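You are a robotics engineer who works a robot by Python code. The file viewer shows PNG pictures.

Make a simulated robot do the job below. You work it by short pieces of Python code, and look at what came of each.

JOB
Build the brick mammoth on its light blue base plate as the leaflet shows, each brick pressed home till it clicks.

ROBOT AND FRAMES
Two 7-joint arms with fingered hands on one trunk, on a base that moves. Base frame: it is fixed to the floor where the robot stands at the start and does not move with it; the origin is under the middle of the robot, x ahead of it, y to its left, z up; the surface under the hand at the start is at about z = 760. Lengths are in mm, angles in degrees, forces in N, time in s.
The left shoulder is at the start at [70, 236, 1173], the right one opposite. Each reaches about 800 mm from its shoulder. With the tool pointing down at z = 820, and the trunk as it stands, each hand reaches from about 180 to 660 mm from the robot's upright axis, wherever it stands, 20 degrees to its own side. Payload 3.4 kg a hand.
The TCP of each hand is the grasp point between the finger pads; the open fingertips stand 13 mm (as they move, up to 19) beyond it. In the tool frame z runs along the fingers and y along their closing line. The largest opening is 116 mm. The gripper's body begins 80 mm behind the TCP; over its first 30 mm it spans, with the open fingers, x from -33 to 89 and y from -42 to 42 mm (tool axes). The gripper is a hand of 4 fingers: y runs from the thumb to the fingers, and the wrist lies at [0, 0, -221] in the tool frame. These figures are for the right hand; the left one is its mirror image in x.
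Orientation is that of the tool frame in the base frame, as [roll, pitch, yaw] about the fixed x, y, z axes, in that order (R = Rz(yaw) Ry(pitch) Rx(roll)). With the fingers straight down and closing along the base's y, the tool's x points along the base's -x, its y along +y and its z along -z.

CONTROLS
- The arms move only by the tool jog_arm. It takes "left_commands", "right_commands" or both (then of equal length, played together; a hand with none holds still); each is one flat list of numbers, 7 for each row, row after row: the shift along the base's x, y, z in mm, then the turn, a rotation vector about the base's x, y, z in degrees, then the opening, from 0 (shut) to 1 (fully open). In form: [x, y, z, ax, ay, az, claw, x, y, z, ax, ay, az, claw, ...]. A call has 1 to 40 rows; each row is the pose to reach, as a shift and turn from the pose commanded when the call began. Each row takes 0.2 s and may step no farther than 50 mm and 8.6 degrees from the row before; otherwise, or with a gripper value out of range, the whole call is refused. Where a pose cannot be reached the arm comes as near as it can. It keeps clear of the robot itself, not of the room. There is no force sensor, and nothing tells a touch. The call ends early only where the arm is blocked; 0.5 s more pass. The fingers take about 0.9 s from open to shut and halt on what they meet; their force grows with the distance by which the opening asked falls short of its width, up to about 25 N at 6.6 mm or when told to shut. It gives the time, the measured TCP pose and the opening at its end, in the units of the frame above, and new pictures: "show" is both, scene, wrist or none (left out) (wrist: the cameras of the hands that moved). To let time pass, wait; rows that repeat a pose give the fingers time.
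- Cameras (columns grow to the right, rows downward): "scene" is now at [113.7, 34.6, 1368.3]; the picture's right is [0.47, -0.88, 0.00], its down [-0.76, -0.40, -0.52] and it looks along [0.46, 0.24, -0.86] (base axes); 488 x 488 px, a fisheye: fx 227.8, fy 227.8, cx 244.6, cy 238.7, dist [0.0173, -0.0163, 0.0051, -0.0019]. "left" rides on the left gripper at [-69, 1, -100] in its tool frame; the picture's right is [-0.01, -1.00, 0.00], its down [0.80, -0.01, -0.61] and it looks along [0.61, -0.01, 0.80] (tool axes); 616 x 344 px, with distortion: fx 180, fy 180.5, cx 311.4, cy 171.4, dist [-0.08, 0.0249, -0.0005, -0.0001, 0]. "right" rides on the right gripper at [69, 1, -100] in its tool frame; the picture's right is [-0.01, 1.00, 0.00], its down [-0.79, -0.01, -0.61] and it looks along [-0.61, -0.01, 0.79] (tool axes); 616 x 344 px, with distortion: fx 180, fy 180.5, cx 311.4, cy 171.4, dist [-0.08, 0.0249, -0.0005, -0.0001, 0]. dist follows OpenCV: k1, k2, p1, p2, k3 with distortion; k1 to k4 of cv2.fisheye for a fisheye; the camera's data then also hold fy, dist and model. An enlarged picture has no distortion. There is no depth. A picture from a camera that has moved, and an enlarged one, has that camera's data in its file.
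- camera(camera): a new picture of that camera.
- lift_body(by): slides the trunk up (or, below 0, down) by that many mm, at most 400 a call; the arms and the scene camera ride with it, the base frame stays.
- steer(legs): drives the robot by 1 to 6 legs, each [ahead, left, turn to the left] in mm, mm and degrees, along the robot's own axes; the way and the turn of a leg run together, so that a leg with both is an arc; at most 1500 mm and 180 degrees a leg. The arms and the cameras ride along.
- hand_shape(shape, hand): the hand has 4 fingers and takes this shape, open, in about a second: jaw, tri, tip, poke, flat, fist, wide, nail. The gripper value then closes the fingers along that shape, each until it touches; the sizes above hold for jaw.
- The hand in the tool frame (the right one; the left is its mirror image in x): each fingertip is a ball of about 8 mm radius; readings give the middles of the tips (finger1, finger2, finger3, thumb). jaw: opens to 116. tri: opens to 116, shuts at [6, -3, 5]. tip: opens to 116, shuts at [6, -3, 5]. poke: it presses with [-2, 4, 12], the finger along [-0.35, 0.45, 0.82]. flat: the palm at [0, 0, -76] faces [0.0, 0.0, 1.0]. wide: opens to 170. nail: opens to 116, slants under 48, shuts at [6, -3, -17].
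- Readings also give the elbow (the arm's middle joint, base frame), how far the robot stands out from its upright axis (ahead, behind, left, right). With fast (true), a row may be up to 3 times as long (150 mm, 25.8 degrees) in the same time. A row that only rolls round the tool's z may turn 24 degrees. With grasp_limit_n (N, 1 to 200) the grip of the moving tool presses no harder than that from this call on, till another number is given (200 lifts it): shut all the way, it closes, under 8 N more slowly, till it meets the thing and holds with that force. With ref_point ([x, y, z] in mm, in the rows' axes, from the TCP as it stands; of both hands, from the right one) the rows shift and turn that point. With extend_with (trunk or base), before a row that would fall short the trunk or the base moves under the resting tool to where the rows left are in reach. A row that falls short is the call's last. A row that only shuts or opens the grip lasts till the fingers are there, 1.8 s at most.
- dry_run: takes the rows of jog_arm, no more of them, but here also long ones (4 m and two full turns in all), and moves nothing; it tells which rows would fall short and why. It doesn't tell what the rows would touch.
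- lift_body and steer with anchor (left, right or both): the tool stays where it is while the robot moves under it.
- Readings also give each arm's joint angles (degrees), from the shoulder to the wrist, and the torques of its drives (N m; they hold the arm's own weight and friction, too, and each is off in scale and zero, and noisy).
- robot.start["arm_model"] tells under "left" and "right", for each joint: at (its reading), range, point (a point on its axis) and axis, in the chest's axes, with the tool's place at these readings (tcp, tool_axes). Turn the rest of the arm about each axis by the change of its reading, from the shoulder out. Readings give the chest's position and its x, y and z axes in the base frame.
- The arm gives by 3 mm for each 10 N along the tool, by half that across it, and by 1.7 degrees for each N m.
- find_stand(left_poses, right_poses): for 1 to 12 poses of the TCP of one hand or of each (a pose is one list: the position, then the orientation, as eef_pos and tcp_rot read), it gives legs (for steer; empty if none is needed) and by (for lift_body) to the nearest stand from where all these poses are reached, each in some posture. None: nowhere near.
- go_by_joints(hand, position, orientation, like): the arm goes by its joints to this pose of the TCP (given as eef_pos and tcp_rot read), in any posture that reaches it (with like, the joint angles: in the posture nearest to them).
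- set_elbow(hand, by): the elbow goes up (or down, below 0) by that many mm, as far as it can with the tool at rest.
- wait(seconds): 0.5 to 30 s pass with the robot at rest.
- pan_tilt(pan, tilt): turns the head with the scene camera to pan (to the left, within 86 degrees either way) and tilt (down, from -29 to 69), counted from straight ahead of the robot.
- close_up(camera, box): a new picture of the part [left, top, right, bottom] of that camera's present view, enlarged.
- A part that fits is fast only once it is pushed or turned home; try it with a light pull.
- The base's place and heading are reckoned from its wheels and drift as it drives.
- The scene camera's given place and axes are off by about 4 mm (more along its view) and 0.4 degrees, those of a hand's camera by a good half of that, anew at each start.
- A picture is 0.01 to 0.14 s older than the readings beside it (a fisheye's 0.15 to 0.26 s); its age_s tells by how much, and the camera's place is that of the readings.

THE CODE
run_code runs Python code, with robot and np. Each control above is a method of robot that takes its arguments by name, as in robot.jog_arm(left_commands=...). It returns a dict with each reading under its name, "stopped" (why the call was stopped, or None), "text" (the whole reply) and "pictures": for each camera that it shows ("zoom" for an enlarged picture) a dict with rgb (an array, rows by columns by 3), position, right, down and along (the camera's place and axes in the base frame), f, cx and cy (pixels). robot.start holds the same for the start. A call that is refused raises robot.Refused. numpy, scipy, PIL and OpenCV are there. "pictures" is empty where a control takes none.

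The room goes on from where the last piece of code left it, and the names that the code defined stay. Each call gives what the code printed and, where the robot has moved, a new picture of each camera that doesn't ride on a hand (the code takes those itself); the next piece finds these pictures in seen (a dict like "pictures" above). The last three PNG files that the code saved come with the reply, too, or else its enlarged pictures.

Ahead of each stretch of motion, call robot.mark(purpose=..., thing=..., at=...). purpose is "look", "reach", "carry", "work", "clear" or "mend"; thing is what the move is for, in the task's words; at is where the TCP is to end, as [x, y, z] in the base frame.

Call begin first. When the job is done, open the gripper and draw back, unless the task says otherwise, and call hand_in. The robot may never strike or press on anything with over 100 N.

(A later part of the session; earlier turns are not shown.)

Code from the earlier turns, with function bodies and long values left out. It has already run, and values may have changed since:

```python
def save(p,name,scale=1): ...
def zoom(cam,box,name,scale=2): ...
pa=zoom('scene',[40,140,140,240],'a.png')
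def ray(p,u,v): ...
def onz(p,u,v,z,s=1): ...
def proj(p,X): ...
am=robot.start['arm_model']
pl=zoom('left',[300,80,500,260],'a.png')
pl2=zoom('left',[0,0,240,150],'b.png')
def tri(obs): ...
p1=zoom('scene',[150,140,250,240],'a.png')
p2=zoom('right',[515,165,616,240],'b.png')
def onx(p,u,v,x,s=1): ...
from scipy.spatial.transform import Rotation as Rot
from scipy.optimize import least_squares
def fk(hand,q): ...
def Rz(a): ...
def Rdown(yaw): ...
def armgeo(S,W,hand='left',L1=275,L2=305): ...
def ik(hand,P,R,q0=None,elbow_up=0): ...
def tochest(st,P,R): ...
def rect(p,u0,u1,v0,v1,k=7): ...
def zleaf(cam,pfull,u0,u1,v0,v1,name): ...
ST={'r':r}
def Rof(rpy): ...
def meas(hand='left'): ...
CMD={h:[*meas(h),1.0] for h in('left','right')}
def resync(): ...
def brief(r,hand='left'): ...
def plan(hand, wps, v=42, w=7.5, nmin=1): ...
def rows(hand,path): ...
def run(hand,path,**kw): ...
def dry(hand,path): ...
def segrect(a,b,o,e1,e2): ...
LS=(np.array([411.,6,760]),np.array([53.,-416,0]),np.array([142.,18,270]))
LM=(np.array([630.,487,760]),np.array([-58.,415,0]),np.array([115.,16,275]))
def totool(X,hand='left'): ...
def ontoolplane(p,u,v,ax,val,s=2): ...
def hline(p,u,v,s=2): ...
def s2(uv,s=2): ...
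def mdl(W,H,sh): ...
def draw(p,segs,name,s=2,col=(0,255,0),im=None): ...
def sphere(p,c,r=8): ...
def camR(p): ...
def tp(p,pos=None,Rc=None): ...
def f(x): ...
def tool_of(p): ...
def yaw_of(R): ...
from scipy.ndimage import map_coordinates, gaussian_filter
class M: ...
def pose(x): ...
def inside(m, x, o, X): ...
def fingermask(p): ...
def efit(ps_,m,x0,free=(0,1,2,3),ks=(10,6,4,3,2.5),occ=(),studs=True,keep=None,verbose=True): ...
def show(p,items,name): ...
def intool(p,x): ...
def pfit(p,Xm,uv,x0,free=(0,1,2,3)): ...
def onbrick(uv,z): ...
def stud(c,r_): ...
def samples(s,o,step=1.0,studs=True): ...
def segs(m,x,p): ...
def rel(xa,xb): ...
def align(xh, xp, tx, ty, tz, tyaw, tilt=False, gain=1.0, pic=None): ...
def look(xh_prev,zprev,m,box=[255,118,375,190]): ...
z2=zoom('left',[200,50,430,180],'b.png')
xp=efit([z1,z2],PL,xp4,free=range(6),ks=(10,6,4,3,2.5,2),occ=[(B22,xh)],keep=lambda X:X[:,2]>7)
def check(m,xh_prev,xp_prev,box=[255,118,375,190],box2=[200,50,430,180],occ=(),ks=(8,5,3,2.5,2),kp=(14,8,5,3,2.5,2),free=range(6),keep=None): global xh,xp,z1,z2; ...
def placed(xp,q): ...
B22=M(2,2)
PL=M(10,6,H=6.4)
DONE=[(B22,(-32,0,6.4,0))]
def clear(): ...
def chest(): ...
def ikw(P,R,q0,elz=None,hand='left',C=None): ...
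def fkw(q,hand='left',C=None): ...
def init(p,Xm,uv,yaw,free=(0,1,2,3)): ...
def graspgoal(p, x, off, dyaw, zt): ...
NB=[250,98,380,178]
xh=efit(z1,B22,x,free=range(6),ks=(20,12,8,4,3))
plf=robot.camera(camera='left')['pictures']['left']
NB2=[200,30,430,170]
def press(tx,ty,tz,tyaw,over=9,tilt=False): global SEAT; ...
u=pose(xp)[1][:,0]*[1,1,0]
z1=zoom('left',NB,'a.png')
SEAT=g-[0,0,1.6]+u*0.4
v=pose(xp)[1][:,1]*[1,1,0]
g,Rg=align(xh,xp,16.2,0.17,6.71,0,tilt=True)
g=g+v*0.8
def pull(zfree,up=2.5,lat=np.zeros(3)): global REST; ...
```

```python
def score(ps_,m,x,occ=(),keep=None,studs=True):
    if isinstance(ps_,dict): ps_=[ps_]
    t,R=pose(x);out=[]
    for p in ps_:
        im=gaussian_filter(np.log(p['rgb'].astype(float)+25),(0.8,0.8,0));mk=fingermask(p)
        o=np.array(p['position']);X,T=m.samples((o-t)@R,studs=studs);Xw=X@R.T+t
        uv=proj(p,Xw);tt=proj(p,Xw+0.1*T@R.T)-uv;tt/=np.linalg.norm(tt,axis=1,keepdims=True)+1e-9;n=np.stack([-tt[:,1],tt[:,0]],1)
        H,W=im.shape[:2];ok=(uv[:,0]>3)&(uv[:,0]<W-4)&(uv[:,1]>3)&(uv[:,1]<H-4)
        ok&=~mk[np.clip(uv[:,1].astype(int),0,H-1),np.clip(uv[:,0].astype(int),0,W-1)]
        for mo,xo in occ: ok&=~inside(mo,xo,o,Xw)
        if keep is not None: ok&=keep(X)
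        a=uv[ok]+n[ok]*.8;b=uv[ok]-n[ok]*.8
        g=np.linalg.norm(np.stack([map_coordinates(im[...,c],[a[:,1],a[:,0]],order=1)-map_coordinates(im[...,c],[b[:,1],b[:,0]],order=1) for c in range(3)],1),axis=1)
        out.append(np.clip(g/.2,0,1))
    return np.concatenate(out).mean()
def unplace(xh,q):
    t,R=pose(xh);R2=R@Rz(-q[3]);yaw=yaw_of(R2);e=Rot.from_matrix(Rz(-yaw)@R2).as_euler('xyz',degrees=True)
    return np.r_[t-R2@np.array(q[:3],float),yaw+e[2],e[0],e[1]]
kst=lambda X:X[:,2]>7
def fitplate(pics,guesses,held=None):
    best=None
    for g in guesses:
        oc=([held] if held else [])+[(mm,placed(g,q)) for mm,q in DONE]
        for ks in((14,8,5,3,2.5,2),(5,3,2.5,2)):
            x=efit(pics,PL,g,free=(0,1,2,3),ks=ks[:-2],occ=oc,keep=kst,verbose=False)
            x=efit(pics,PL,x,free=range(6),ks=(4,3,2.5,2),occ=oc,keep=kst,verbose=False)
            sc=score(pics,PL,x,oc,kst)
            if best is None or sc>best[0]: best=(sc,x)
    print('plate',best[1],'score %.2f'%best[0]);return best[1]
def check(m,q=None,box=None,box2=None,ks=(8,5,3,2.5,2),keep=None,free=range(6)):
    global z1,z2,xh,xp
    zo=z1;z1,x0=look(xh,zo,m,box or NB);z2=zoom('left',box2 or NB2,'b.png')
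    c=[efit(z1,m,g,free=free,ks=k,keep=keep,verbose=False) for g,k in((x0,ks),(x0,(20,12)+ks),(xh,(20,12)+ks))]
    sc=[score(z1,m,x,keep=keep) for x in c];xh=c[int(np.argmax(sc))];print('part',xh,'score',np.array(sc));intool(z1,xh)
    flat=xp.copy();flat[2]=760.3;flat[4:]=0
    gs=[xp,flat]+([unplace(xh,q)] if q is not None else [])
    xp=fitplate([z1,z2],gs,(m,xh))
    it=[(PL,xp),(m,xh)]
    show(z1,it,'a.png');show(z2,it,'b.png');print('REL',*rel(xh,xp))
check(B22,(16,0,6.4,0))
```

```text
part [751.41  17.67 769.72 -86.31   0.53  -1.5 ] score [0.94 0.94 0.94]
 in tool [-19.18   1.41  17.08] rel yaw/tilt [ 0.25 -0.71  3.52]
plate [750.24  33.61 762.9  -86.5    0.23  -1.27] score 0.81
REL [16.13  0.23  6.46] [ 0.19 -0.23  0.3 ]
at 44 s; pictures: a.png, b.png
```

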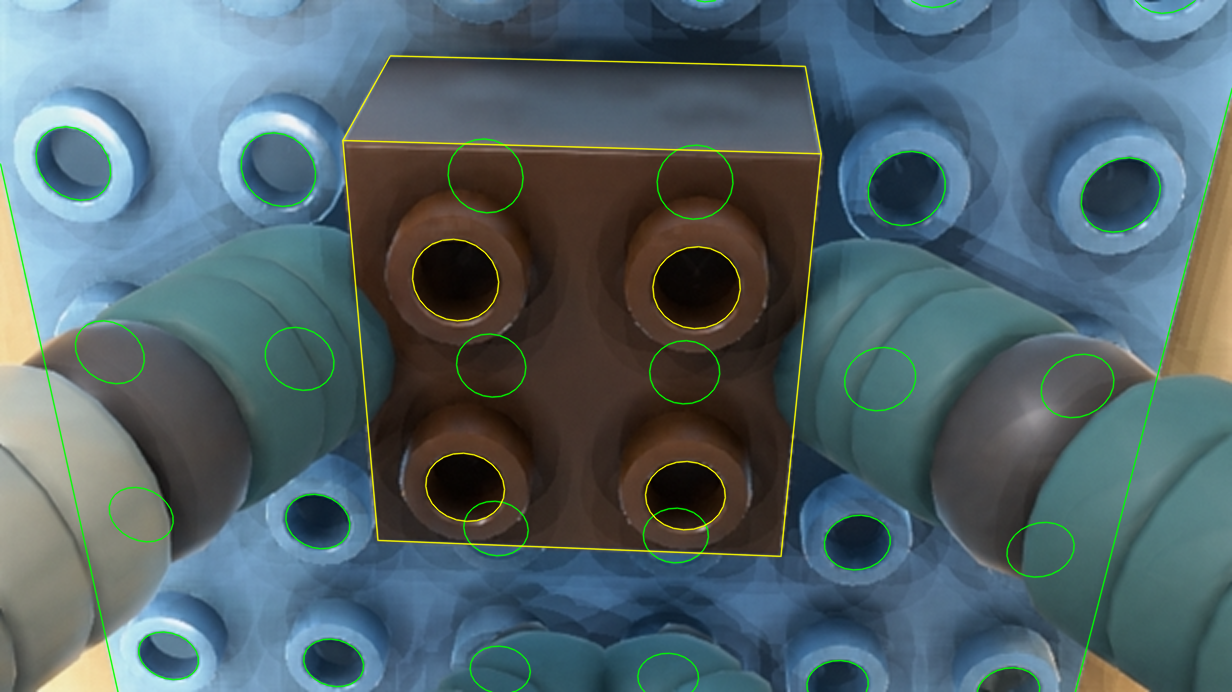

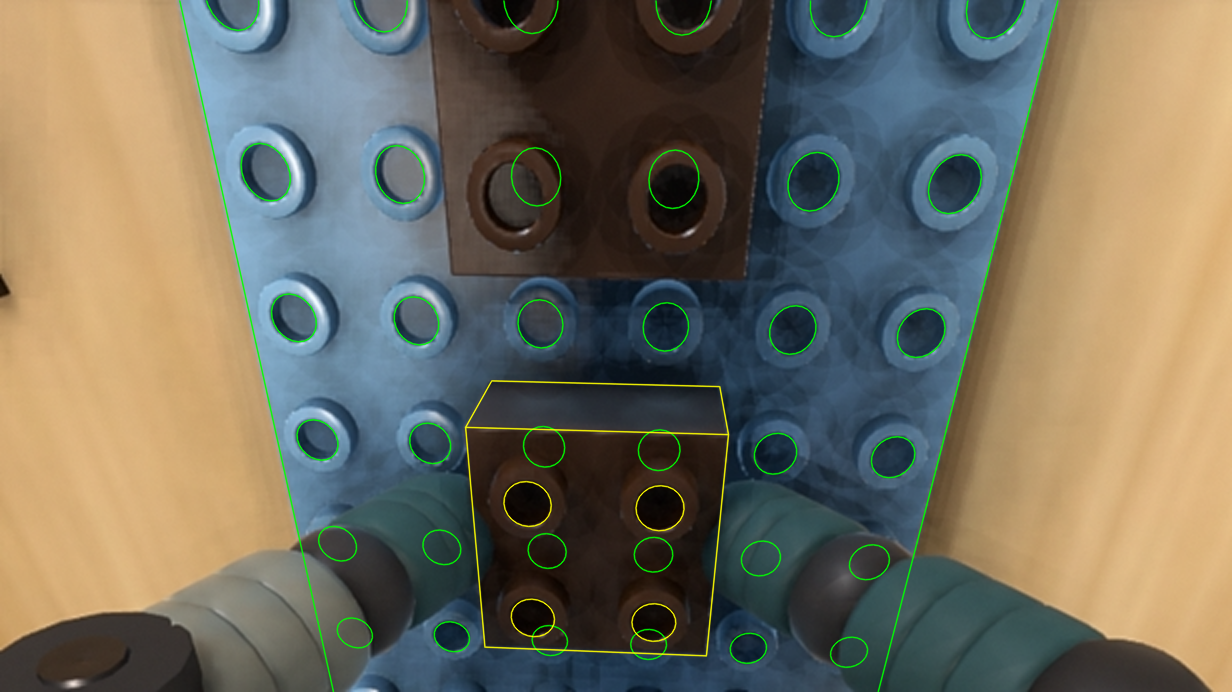

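```python
robot.mark(purpose='clear',thing='second brown 2x2 brick (front leg)',at=[740,30,860])
Rg=CMD['left'][1]
path=[(REST,Rg,0.),(REST,Rg,0.40),(REST+[0,0,12],Rg,0.42)]
r=run('left',path)
check(B22,(16,0,6.4,0))
DONE.append((B22,(16,0,6.4,0)))
XP=xp.copy();XP[2]=760;XP[4:]=0
# heights of things on the way to the left cluster (from earlier pictures)
print('post top',tri([(pl2,1078,462,2),(pa,931,698,2)]),'post foot',onz(pl2,[1143],[412],766,2))
print('pelvis',tri([(pl2,125,112,2),(pa,745,457,2)]))
print('tall pelvis foot',onz(pl2,[330],[250],775,2),'tray corner',onz(pl2,[298,1230],[294,157],760,2))
print('ribs',tri([(p1,363,279,2),(p2,1232-872,692-606,2)]))
print('g12',onz(pl2,[563,557],[592,609],783.5,2),'o24',onz(pl2,[389,492,516,416],[439,443,477,474],783.5,2),'o26',onz(pl2,[586,775,785,601],[393,437,470,430],783.5,2),'gs',onz(pl2,[936,969],[482,484],783.5,2))
```

```text
t 46.6 stopped None pos [753.6, -0.5, 796.0] rot [177.0, -0.7, -86.5] w 48.6
 q [66.2, 51.6, -85.2, 94.1, -102.8, 77.1, 76.6] elbow [655.3, 281.8, 1092.3] chest [225.4, 27.3, 1168.8] base [221.0, 29.3, -29.7]
 tq [11.08, 1.36, 4.83, 1.64, 0.1, 0.02, -0.03] tips [[-18.4, 32.3, 5.5], [19.5, 32.8, 4.2], [19.1, -32.2, 3.3], [-19.0, -33.4, 5.2]]
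part [749.29  19.71 773.86 -84.21  -5.53   7.97] score [0.34 0.46 0.4 ]
 in tool [-21.08   3.24  20.47] rel yaw/tilt [ 3.15  8.42 -2.85]
plate [750.85  34.36 763.17 -85.31   0.9    1.01] score 0.37
REL [14.29 -2.58 10.98] [ 1.78  6.82 -6.63]
post top (array([314.13, 537.22, 858.88]), [3.7, 3.7]) post foot [310.61 544.04 766.  ]
pelvis (array([416.51, 806.  , 858.57]), [5.1, 5.1])
tall pelvis foot [374.33 879.61 775.  ] tray corner [[356.23 926.91 760.  ]
 [410.02 485.87 760.  ]]
ribs (array([542.5 , 499.43, 871.81]), [1.1, 1.1])
g12 [[220.4  876.04 783.5 ]
 [210.32 886.21 783.5 ]] o24 [[298.77 906.56 783.5 ]
 [297.4  857.94 783.5 ]
 [281.39 857.81 783.5 ]
 [282.38 906.58 783.5 ]] o26 [[320.11 797.4  783.5 ]
 [301.45 718.74 783.5 ]
 [286.03 721.77 783.5 ]
 [303.85 801.   783.5 ]] gs [[280.93 649.02 783.5 ]
 [280.11 632.83 783.5 ]]
at 47 s; pictures: scene, a.png, b.png
```

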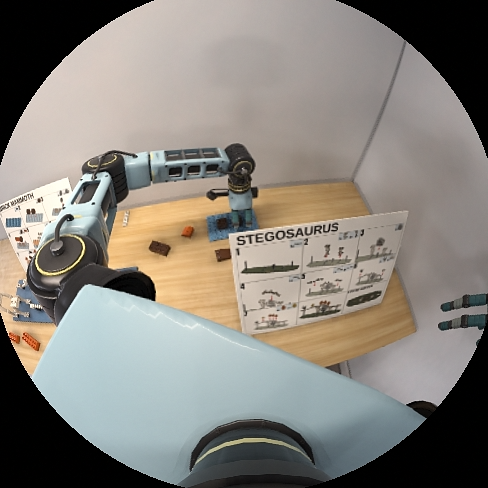

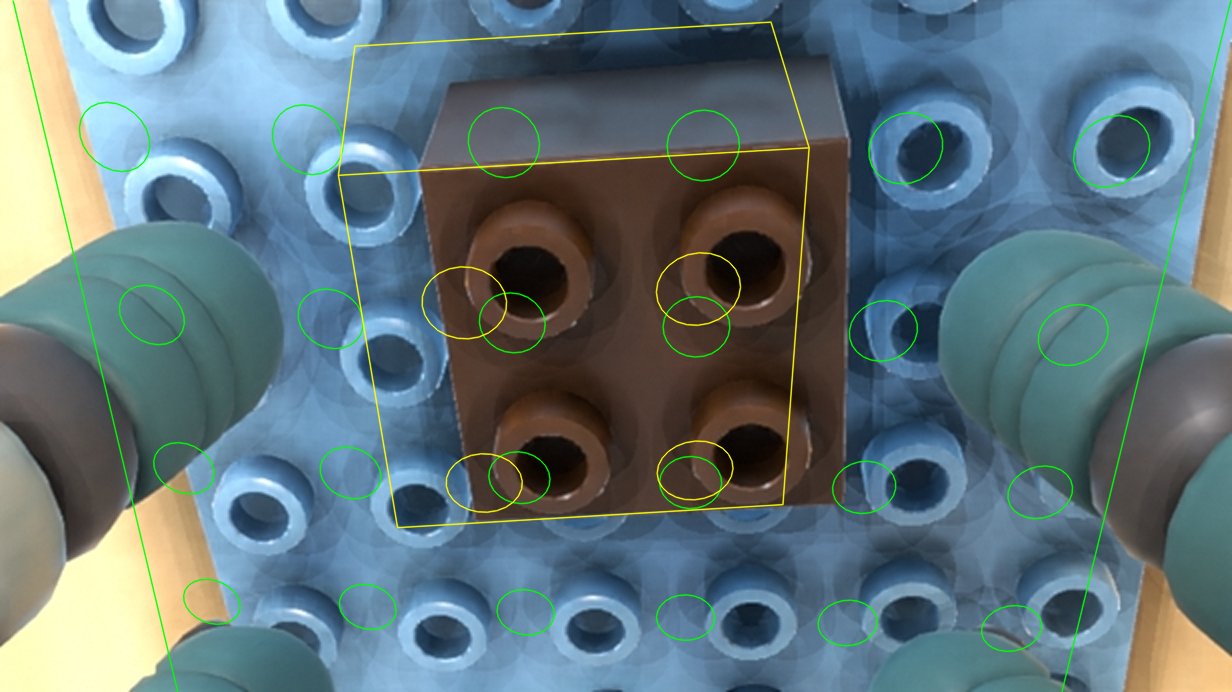

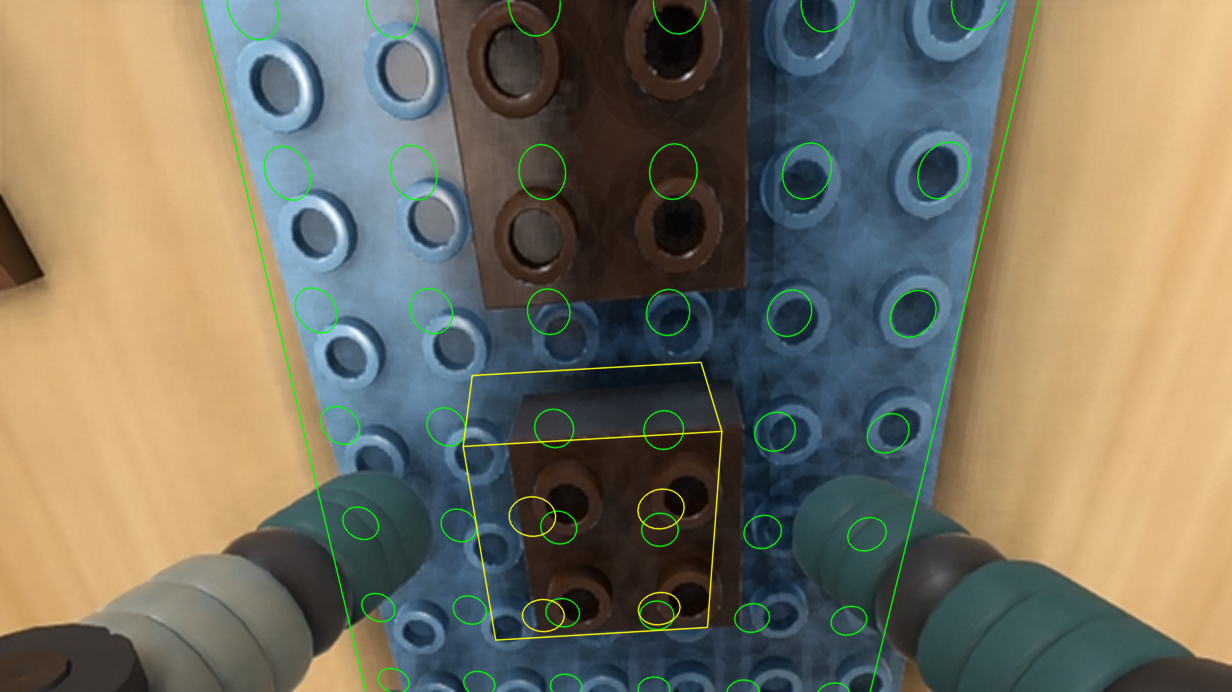

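```python
def coarse(p,m,x0,dx=7,dyaw=8,occ=(),keep=None,st=1.0,sy=1.0,sig=2.0,top=4):
    im=gaussian_filter(np.log(p['rgb'].astype(float)+25),(1,1,0))
    gy,gx=np.gradient(im,axis=(0,1));mk=fingermask(p)
    mag=np.sqrt((gx**2+gy**2).sum(2))+1e-9;w=np.clip(mag/.06,0,1)/mag**2*(~mk)
    J=[gaussian_filter(a*w,sig) for a in((gx*gx).sum(2),(gx*gy).sum(2),(gy*gy).sum(2))]
    x0=np.array(list(x0)+[0]*(6-len(x0)),float);t,R=pose(x0);o=np.array(p['position'])
    X,T=m.samples((o-t)@R,step=2.0);Xw=X@R.T+t;uv=proj(p,Xw);H,W=mag.shape
    ok=(uv[:,0]>0)&(uv[:,0]<W)&(uv[:,1]>0)&(uv[:,1]<H)&((Xw-o)@p['along']>20)
    for mo,xo in occ: ok&=~inside(mo,xo,o,Xw)
    if keep is not None: ok&=keep(X)
    X,T=X[ok],T[ok];c=X.mean(0)*[1,1,0];res=[]
    G=np.array([(a,b,0) for a in np.arange(-dx,dx+.01,st) for b in np.arange(-dx,dx+.01,st)])
    for dy in np.arange(-dyaw,dyaw+.01,sy):
        x=x0.copy();x[3]+=dy;_,R2=pose(x);t2=t+R@c-R2@c
        Xw=X@R2.T+t2;tt=proj(p,Xw+.1*T@R2.T)-proj(p,Xw);tt/=np.linalg.norm(tt,axis=1,keepdims=True)+1e-9;nx,ny=-tt[:,1],tt[:,0]
        uv=proj(p,(Xw[None]+G[:,None]).reshape(-1,3)).reshape(len(G),-1,2)
        ui=np.clip(uv[...,0].round().astype(int),0,W-1);vi=np.clip(uv[...,1].round().astype(int),0,H-1)
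        sc=((J[0][vi,ui]-J[2][vi,ui])*(nx*nx-ny*ny)+4*J[1][vi,ui]*nx*ny).mean(1)
        j=np.argmax(sc);x[:3]=t2+G[j];res.append((sc[j],x))
    res.sort(key=lambda a:-a[0]);return [a[1] for a in res[:top]]
def check(m,q=None,box=None,box2=None,ks=(8,5,3,2.5,2),keep=None,free=range(6),wide=True):
    global z1,z2,xh,xp
    zo=z1;z1,x0=look(xh,zo,m,box or NB);z2=zoom('left',box2 or NB2,'b.png')
    flat=xp.copy();flat[2]=760.3;flat[4:]=0
    c=[efit(z1,m,g,free=free,ks=k,keep=keep,verbose=False) for g,k in((x0,ks),(x0,(20,12)+ks),(xh,(20,12)+ks))]
    sc=[score(z1,m,x,keep=keep) for x in c];xh=c[int(np.argmax(sc))]
    gs=[xp]+([unplace(xh,q)] if q is not None else [])+coarse(z2,PL,flat,occ=[(m,xh)]+[(mm,placed(flat,qq)) for mm,qq in DONE],keep=kst,top=2)
    xp=fitplate([z1,z2],gs,(m,xh))
    if q is not None and max(sc)<0.8:
        c.append(efit(z1,m,placed(xp,q),free=free,ks=ks,keep=keep,verbose=False));sc.append(score(z1,m,c[-1],keep=keep));xh=c[int(np.argmax(sc))]
    print('part',xh,'score',np.array(sc));intool(z1,xh)
    it=[(PL,xp),(m,xh)]
    show(z1,it,'a.png');show(z2,it,'b.png');print('REL',*rel(xh,xp))
xp=np.array([752,35,760.3,-83,0,0.])
check(B22,(16,0,6.4,0))
XP=xp.copy();XP[2]=760;XP[4:]=0
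print('leg a',rel(efit(z2,B22,placed(xp,(-32,0,6.4,0)),free=range(6),ks=(3,2.5,2)),xp))
```

```text
plate [753.36  30.42 759.37 -80.81  -0.08   0.26] score 0.95
part [756.09  14.31 765.48 -80.72  -0.01  -0.14] score [0.46 0.47 0.47 0.95]
 in tool [-15.38  -3.66  28.56] rel yaw/tilt [5.79 0.58 3.06]
REL [16.32  0.11  6.19] [ 0.09 -0.4   0.07]
fit [748.09  62.05 766.41 -80.74  -0.54   0.57] n 142 mad 0.27
leg a (array([-32.1 ,  -0.16,   6.9 ]), array([ 0.07,  0.31, -0.47]))
at 47 s; pictures: a.png, b.png
```

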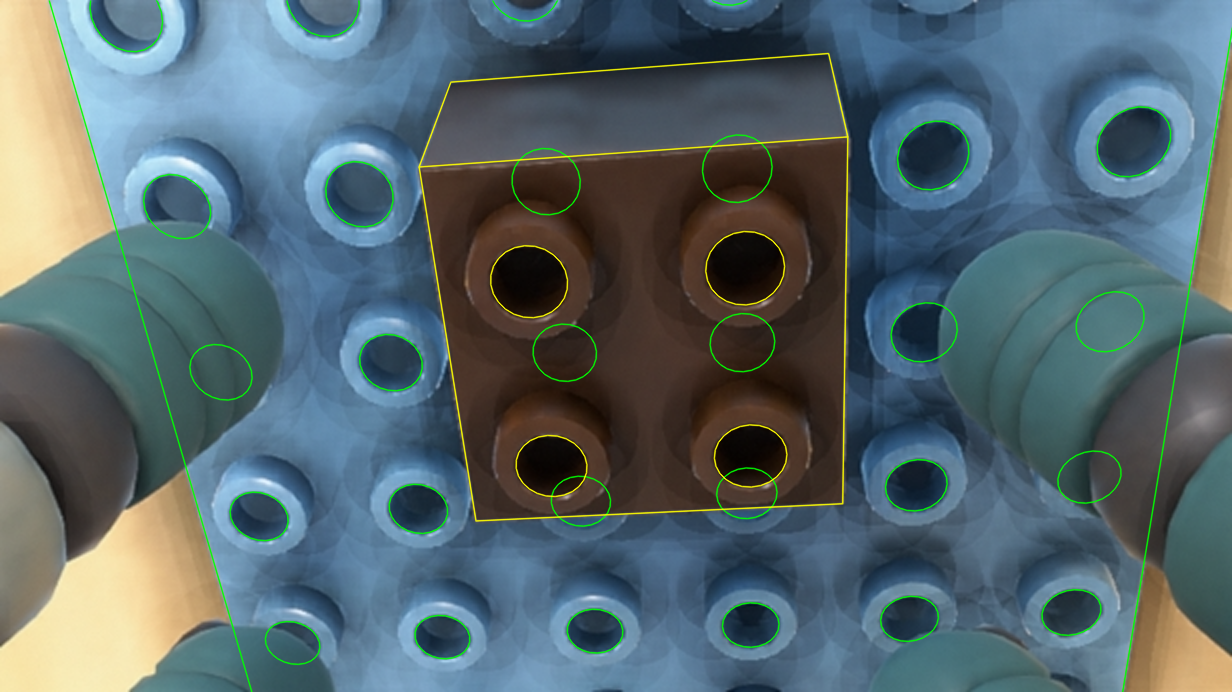

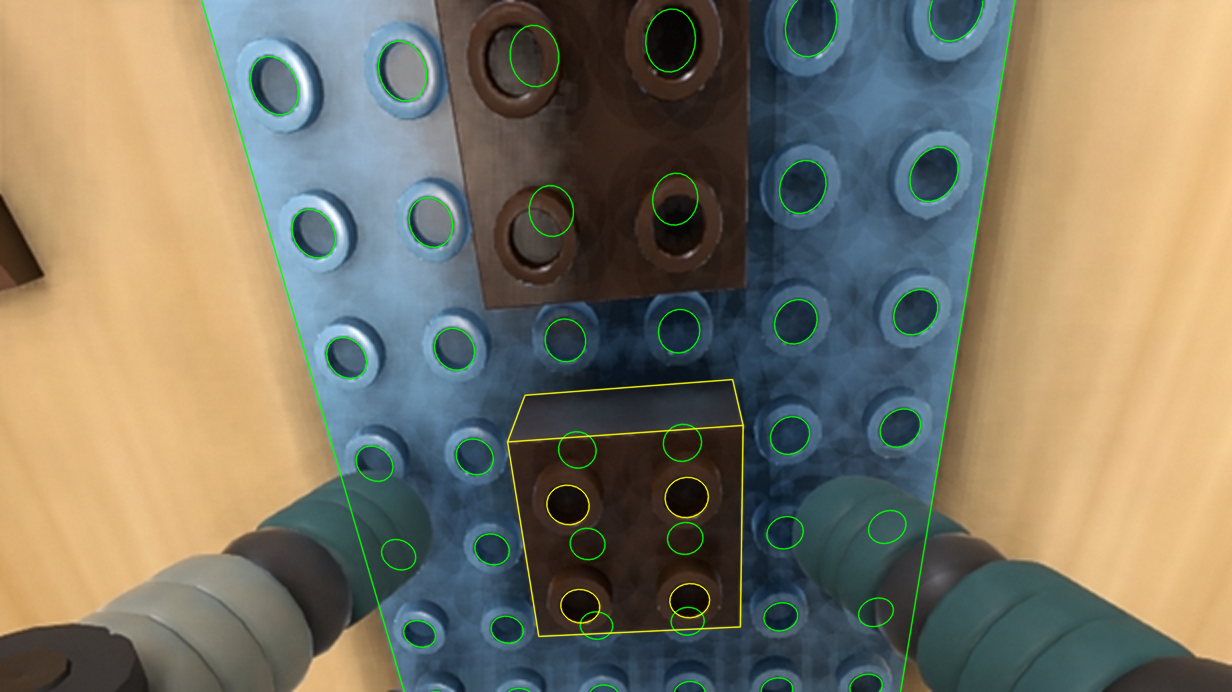

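```python
RNG=np.array(am['left']['range'])
def Cof(st): return np.array([st[0]+3,st[1]-1,st[3]],float),Rz(st[2])
def best_ik(P,R,C,q0):
    c,Rc=C;Pc=Rc.T@(np.array(P,float)-c);Rr=Rc.T@R
    def f(q):
        p,Rq,pts=fk('left',q)
        mg=np.minimum(q-RNG[:,0],RNG[:,1]-q)
        return np.r_[p-Pc,Rot.from_matrix(Rq@Rr.T).as_rotvec()*300,np.clip(30-mg,0,None)*0.02,0.002*(q-q0),0.02*max(0,q[1]-70)]
    s=least_squares(f,np.clip(q0,RNG[:,0]+1,RNG[:,1]-1),bounds=(RNG[:,0],RNG[:,1]),max_nfev=60)
    return s.x,np.linalg.norm(s.fun[:6])
def trace(st,wps,q0,n=2):
    C=Cof(st);q=np.array(q0,float);print(st,'S',C[0]+C[1]@[67.4,234,0])
    for i in range(len(wps)):
        for t in ([1] if i==0 else np.arange(1,n+1)/n):
            a=wps[max(i-1,0)];b=wps[i];P=np.array(a[:3])*(1-t)+np.array(b[:3])*t;y=a[3]*(1-t)+b[3]*t
            q,e=best_ik(P,Rdown(y),C,q);pts=fkw(q,C=C)[2]
        print('  ',b,'err %.1f'%e,q.round(0),'el',pts[3].round(0),'LS %.0f LM %.0f'%(segrect(pts[3],pts[5],*LS),segrect(pts[3],pts[5],*LM)))
q0=ST['r']['left_joint angles']
for st in [(221,29,-30,1170),(247,50,-15,1170)]:
    trace(st,[(766,-47,783,-81),(720,150,860,-100),(600,400,900,-130),(430,580,900,-160),(270,640,880,-180),(262,640,779,-180)],q0)
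trace((229,200,-15,1170),[(748,62,803,-81),(720,200,860,-90),(620,480,910,-100),(450,650,910,-110),(260,800,880,-135),(202,868,779,-135),(290,882,779,-90),(303,760,779,-103)],q0)
```

```text
(221, 29, -30, 1170) S [ 399.37  196.95 1170.  ]
   (766, -47, 783, -81) err 0.0 [  67.   40.  -86.   83. -106.   77.   83.] el [ 658.  227. 1083.] LS 173 LM 293
   (720, 150, 860, -100) err 0.0 [  35.   84.  -50.  121. -102.   80.   56.] el [ 572.  409. 1142.] LS 215 LM 223
   (600, 400, 900, -130) err 0.0 [ 56. 144. -90. 132. -82.  57. -24.] el [ 346.  442. 1284.] LS 390 LM 198
   (430, 580, 900, -160) err 0.0 [   9.  139. -122.  108.   22.   34. -172.] el [ 460.  389. 1358.] LS 499 LM 311
   (270, 640, 880, -180) err 41.5 [  49.  147. -143.   84.  -24.   42. -172.] el [ 324.  429. 1298.] LS 537 LM 397
   (262, 640, 779, -180) err 40.7 [  68.  147. -147.   74.  -38.   42. -168.] el [ 295.  444. 1229.] LS 532 LM 370
(247, 50, -15, 1170) S [ 375.67  257.58 1170.  ]
   (766, -47, 783, -81) err 0.0 [  69.   11.  -89.   63. -107.   78.   77.] el [ 630.  217. 1074.] LS 157 LM 310
   (720, 150, 860, -100) err 0.0 [  73.   57.  -87.  112. -102.   83.   60.] el [ 590.  423. 1123.] LS 215 LM 195
   (600, 400, 900, -130) err 0.0 [ 74. 120. -90. 136. -94.  75.  -9.] el [ 335.  528. 1202.] LS 390 LM 198
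   (430, 580, 900, -160) err 0.0 [   3.  147.  -96.  122.    2.   25. -152.] el [ 408.  428. 1384.] LS 545 LM 311
   (270, 640, 880, -180) err 14.6 [  37.  147. -127.  103.  -27.   34. -172.] el [ 280.  457. 1334.] LS 595 LM 426
   (262, 640, 779, -180) err 0.0 [  55.  140. -141.   95.  -33.   25. -172.] el [ 256.  487. 1264.] LS 598 LM 410
(229, 200, -15, 1170) S [ 357.67  407.58 1170.  ]
   (748, 62, 803, -81) err 0.0 [  72.    3.  -89.   53. -104.   79.   76.] el [ 606.  324. 1087.] LS 190 LM 232
   (720, 200, 860, -90) err 0.0 [  76.   37.  -88.   97. -102.   85.   75.] el [ 615.  485. 1114.] LS 248 LM 149
   (620, 480, 910, -100) err 0.0 [ 80. 103. -90. 135. -95.  82.  37.] el [ 395.  680. 1177.] LS 472 LM 160
   (450, 650, 910, -110) err 26.8 [ 41. 147. -90. 134. -75.  45. -25.] el [ 267.  611. 1332.] LS 642 LM 258
   (260, 800, 880, -135) err 0.0 [  10.  132. -128.  101.   32.   37. -172.] el [ 369.  631. 1331.] LS 702 LM 430
   (202, 868, 779, -135) err 41.2 [  27.  111. -147.   79.   40.   37. -172.] el [ 369.  675. 1233.] LS 707 LM 399
   (290, 882, 779, -90) err 0.0 [ -36.   96. -100.   69.   65.   52. -129.] el [ 427.  674. 1176.] LS 678 LM 324
   (303, 760, 779, -103) err 0.0 [ -21.  113. -103.  106.   75.   34. -166.] el [ 447.  656. 1248.] LS 677 LM 341
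at 47 s; pictures: none, as the robot has not moved
```

```python
plS=dict(pl);plS.update(f=180,fy=180.5,cx=311.4,cy=171.4,dist=plf['dist'],model='radial')
print('red table at z750',onz(plS,[650,500,260],[463,470,483],750,2))
print('red table feet',onz(plS,[652,497,318],[386,455,413],0,2))
for z in (400,450,750): print(z,onz(plS,[660],[470],z,2))
trace((70,220,-8,1170),[(560,330,900,-64),(500,480,915,-100),(380,620,915,-150),(275,640,880,-180),(262,640,779,-180),(260,800,880,-135),(202,868,779,-135),(290,882,779,-90),(303,760,779,-103)],q0)
trace((70,160,-5,1170),[(560,330,900,-64),(500,480,915,-100),(380,620,915,-150),(275,640,880,-180),(262,640,779,-180),(260,800,880,-135),(202,868,779,-135),(290,882,779,-90),(303,760,779,-103)],q0)
```

```text
red table at z750 [[-245.46  329.12  750.  ]
 [-277.7   648.37  750.  ]
 [-360.52 1248.25  750.  ]]
red table feet [[ -753.17   247.78     0.  ]
 [-1296.57  1076.75     0.  ]
 [ -977.01  1955.51     0.  ]]
400 [-809.52  238.55  400.  ]
450 [-732.58  248.25  450.  ]
750 [-270.98  306.42  750.  ]
(70, 220, -8, 1170) S [ 172.31  441.34 1170.  ]
   (560, 330, 900, -64) err 0.0 [ 84.  47. -91. 103. -95.  85.  90.] el [ 403.  590. 1148.] LS 319 LM 264
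   (500, 480, 915, -100) err 0.0 [ 105.   79. -113.  122.  -92.   82.   40.] el [ 285.  692. 1180.] LS 471 LM 266
   (380, 620, 915, -150) err 0.0 [ 79. 121. -90. 135. -93.  80. -38.] el [  92.  704. 1193.] LS 630 LM 358
   (275, 640, 880, -180) err 0.4 [ 47. 143. -90. 144. -91.  47. -81.] el [  52.  646. 1309.] LS 679 LM 437
   (262, 640, 779, -180) err 0.0 [  20.  122.  -91.  135. -121.   24.  -49.] el [ 164.  692. 1285.] LS 670 LM 410
   (260, 800, 880, -135) err 0.0 [ 28. 137. -90. 111. -51.  38. -83.] el [ 116.  658. 1330.] LS 815 LM 431
   (202, 868, 779, -135) err 0.0 [  -5.  114.  -92.   86.   16.   28. -142.] el [ 215.  700. 1254.] LS 788 LM 436
   (290, 882, 779, -90) err 0.0 [ 14. 109. -88.  77. -28.  36. -58.] el [ 196.  708. 1232.] LS 798 LM 354
   (303, 760, 779, -103) err 0.0 [ 25. 118. -89. 109. -71.  28. -26.] el [ 164.  700. 1265.] LS 772 LM 357
(70, 160, -5, 1170) S [ 160.54  386.24 1170.  ]
   (560, 330, 900, -64) err 0.0 [ 83.  52. -90. 103. -95.  85.  82.] el [ 368.  565. 1148.] LS 319 LM 267
   (500, 480, 915, -100) err 0.0 [ 105.   82. -113.  116.  -91.   82.   29.] el [ 248.  647. 1177.] LS 471 LM 266
   (380, 620, 915, -150) err 0.0 [ 80. 118. -90. 124. -91.  80. -49.] el [  81.  649. 1188.] LS 630 LM 358
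   (275, 640, 880, -180) err 0.0 [ 53. 138. -90. 132. -86.  53. -92.] el [  31.  603. 1280.] LS 679 LM 437
   (262, 640, 779, -180) err 0.0 [ 25. 121. -90. 124. -96.  25. -78.] el [ 132.  639. 1276.] LS 670 LM 410
   (260, 800, 880, -135) err 0.0 [ 41. 128. -90.  95. -58.  51. -84.] el [  85.  627. 1281.] LS 800 LM 431
   (202, 868, 779, -135) err 0.0 [   4.  106.  -92.   67.   -3.   39. -129.] el [ 180.  656. 1219.] LS 758 LM 436
   (290, 882, 779, -90) err 0.0 [ 22.  98. -87.  54. -35.  49. -60.] el [ 183.  660. 1180.] LS 751 LM 354
   (303, 760, 779, -103) err 0.0 [ 32. 112. -89.  94. -64.  37. -39.] el [ 143.  653. 1237.] LS 762 LM 357
at 47 s; pictures: none, as the robot has not moved
```

```python
def base(): return np.array(ST['r']['robot x, y, heading'])
def rob(p,yaw=None):
    b=base();P=np.array([b[0],b[1],0])+Rz(b[2])@np.array(p,float)
    return P if yaw is None else (P,Rdown(yaw+b[2]))
g=CMD['left'][0].copy()
Tp,TR=rob((400,240,930),-120)
pl_=plan('left',[(g+[-2,2,30],None,None),((g+Tp)/2+[0,0,15],Rdown(-112),None),(Tp,TR,0.44)],w=8)
pr_=plan('right',[(rob((260,-330,1115)),None,None)],nmin=len(pl_))
print(len(pl_),len(pr_))
r=robot.dry_run(left_commands=rows('left',pl_),right_commands=rows('right',pr_));print(r['text'])
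trace((110,270,40,1170),[(262,711,930,-80),(275,640,860,-180),(262,640,779,-180),(260,800,880,-135),(202,868,779,-135),(290,882,779,-90),(303,760,779,-103)],[80,50,-90,110,-100,85,0])
```

```text
10 10
every row is in reach
left fingertips at the last pose, as now bent (base frame): [[688.0, 77.0, 925.0], [655.0, 58.0, 926.0], [687.0, 2.0, 926.0], [720.0, 20.0, 925.0]]
right fingertips at the last pose, as now bent (base frame): [[299.0, -319.0, 1110.0], [332.0, -338.0, 1110.0], [266.0, -453.0, 1110.0], [233.0, -434.0, 1110.0]]
(110, 270, 40, 1170) S [  14.22  491.58 1170.  ]
   (262, 711, 930, -80) err 0.0 [ 93.  67. -97. 122. -91.  86.  25.] el [ -38.  762. 1175.] LS 756 LM 459
   (275, 640, 860, -180) err 0.0 [  88.   57. -106.  126. -101.   77.  -59.] el [   8.  766. 1157.] LS 676 LM 429
   (262, 640, 779, -180) err 0.0 [  79.   55. -112.  121. -113.   68.  -58.] el [  13.  763. 1127.] LS 670 LM 410
   (260, 800, 880, -135) err 0.0 [  90.   66. -102.  104.  -93.   78.  -47.] el [ -36.  762. 1165.] LS 832 LM 431
   (202, 868, 779, -135) err 0.0 [  79.   68. -107.   88.  -94.   63.  -63.] el [ -46.  758. 1139.] LS 903 LM 436
   (290, 882, 779, -90) err 0.0 [  78.   50. -104.   69.  -89.   66.  -20.] el [  39.  761. 1124.] LS 882 LM 354
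   (303, 760, 779, -103) err 0.0 [  80.   52. -107.   96.  -99.   66.   -6.] el [  27.  763. 1129.] LS 772 LM 357
at 47 s; pictures: scene
```

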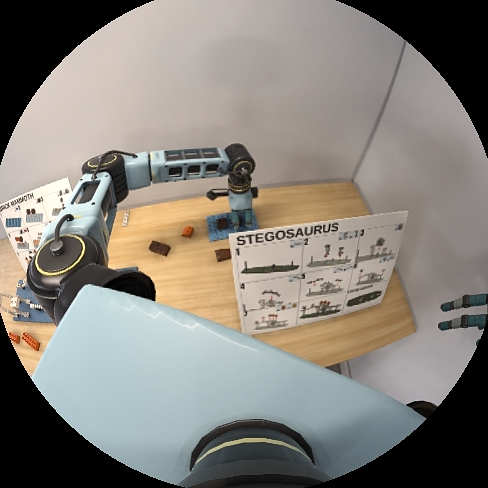

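```python
robot.mark(purpose='reach',thing='grey slope brick',at=[262,640,779])
r=robot.jog_arm(left_commands=rows('left',pl_),right_commands=rows('right',pr_));ST['r']=r
CMD['left']=[pl_[-1][0].copy(),pl_[-1][1].copy(),pl_[-1][2]];CMD['right']=[pr_[-1][0].copy(),pr_[-1][1].copy(),1.0]
brief(r);brief(r,'right');clear()
def drive(legs):
    b0=base();r=robot.steer(legs=[[float(v) for v in l] for l in legs]);ST['r']=r;b1=base()
    D=Rz(b1[2]-b0[2])
    for hnd in CMD:
        CMD[hnd][0]=np.array([b1[0],b1[1],0])+D@(CMD[hnd][0]-np.array([b0[0],b0[1],0]));CMD[hnd][1]=D@CMD[hnd][1]
    brief(r);print('cmd',CMD['left'][0],yaw_of(CMD['left'][1]));return r
if not r['stopped'] and r['right_eef_pos'][2]>1100:
    r=drive([[-184,108,0],[0,60,69.7]])
    ps=r['pictures']['scene'];save(ps,'s.png',2)
    plf=robot.camera(camera='left')['pictures']['left']; save(plf,'l.png',2)
```

```text
t 49.2 stopped None pos [688.6, 39.7, 930.1] rot [-179.9, 0.2, -149.8] w 50.6
 q [78.0, 67.2, -81.0, 123.4, -95.2, 90.7, 26.1] elbow [637.5, 340.9, 1150.0] chest [225.5, 27.8, 1174.5] base [221.0, 29.3, -29.7]
 tq [8.61, 1.3, 4.73, 1.17, -0.01, 0.01, -0.04] tips [[-19.2, 33.4, 5.0], [19.1, 33.2, 4.0], [18.8, -33.1, 4.4], [-18.1, -34.2, 5.5]]
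t 49.2 stopped None pos [282.5, -386.8, 1114.5] rot [179.9, 0.2, 150.0] w 116.2
 q [93.0, 96.9, -53.1, 137.4, 121.2, -115.7, -42.3] elbow [21.2, -444.4, 1190.3] chest [225.5, 27.8, 1174.5] base [221.0, 29.3, -29.7]
 tq [2.35, -0.37, 4.37, -2.57, 0.03, -0.13, -0.05] tips [[18.0, 66.1, 4.7], [-19.3, 65.9, 5.8], [-19.1, -66.4, 5.1], [19.0, -66.2, 5.7]]
 clearance (axis) steg fore 182 upper 268 hand 136 | mam fore 226 upper 226 hand 456
t 53.8 stopped None pos [256.3, 714.8, 930.7] rot [-179.8, 0.0, -79.3] w 50.6
 q [78.1, 67.2, -80.9, 123.4, -95.1, 90.7, 26.1] elbow [-46.6, 768.2, 1150.9] chest [112.5, 273.9, 1174.0] base [115.5, 272.8, 40.2]
 tq [8.48, 0.07, 4.52, 0.57, -0.09, 0.0, -0.02] tips [[-19.2, 33.4, 5.0], [19.1, 33.2, 4.0], [18.8, -33.1, 4.4], [-18.1, -34.2, 5.5]]
cmd [266.11 714.29 930.  ] -79.79999999999998
at 54 s; pictures: scene, s.png, l.png
```

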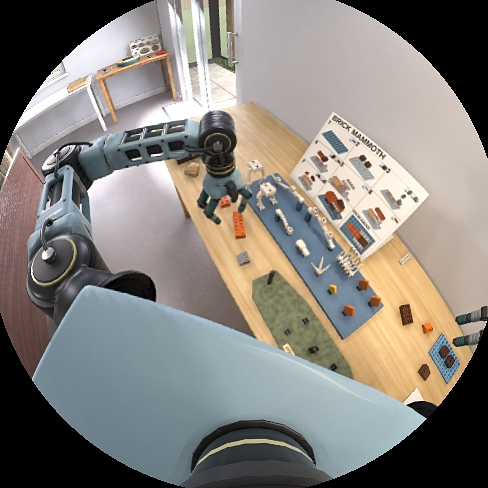

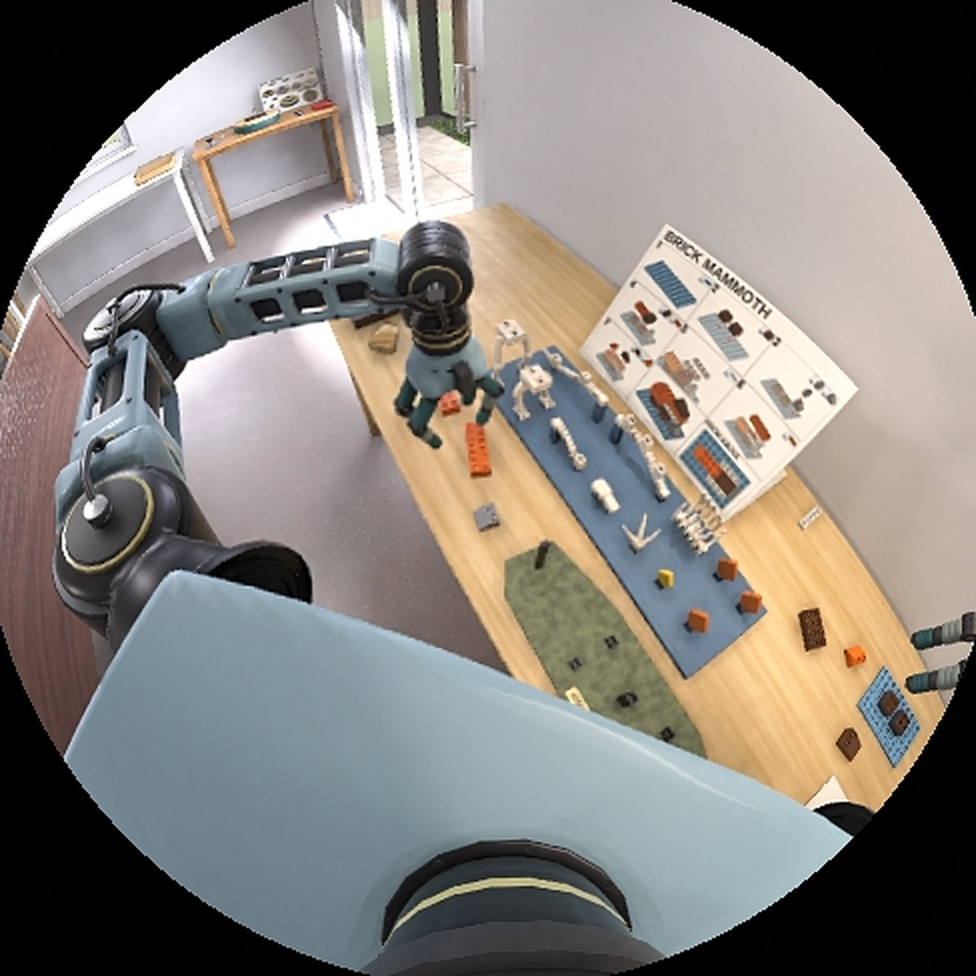

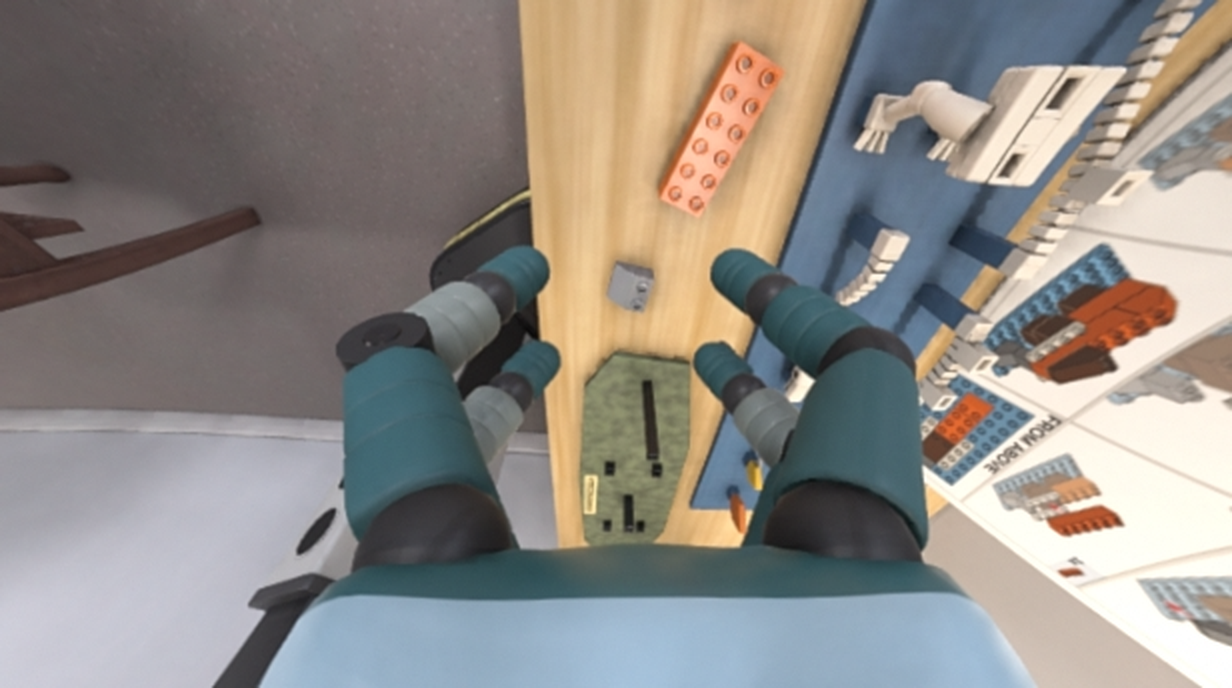

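```python
CMD['left'][0]=meas()[0];CMD['right'][0]=meas('right')[0]
CMD['left'][1]=Rdown(yaw_of(meas()[1]))
print('red leg foot',onz(plf,[252,62],[216,173],0,2))
print('red top edge',onz(ps,[40,88],[293,365],750,2),'leg top',onz(plf,[0],[293],400,2))
zleaf('scene',ps,0,150,10,195,'a.png')
zleaf('scene',ps,135,290,10,195,'b.png')
z1=zoom('left',[265,115,368,173],'c.png')
```

```text
red leg foot [[ -777.77   264.2      0.  ]
 [-1196.74   282.93     0.  ]]
red top edge [[-1237.18  2401.47   750.  ]
 [ -606.79  1486.87   750.  ]] leg top [-909.2   192.78  400.  ]
at 54 s; pictures: a.png, b.png, c.png
```

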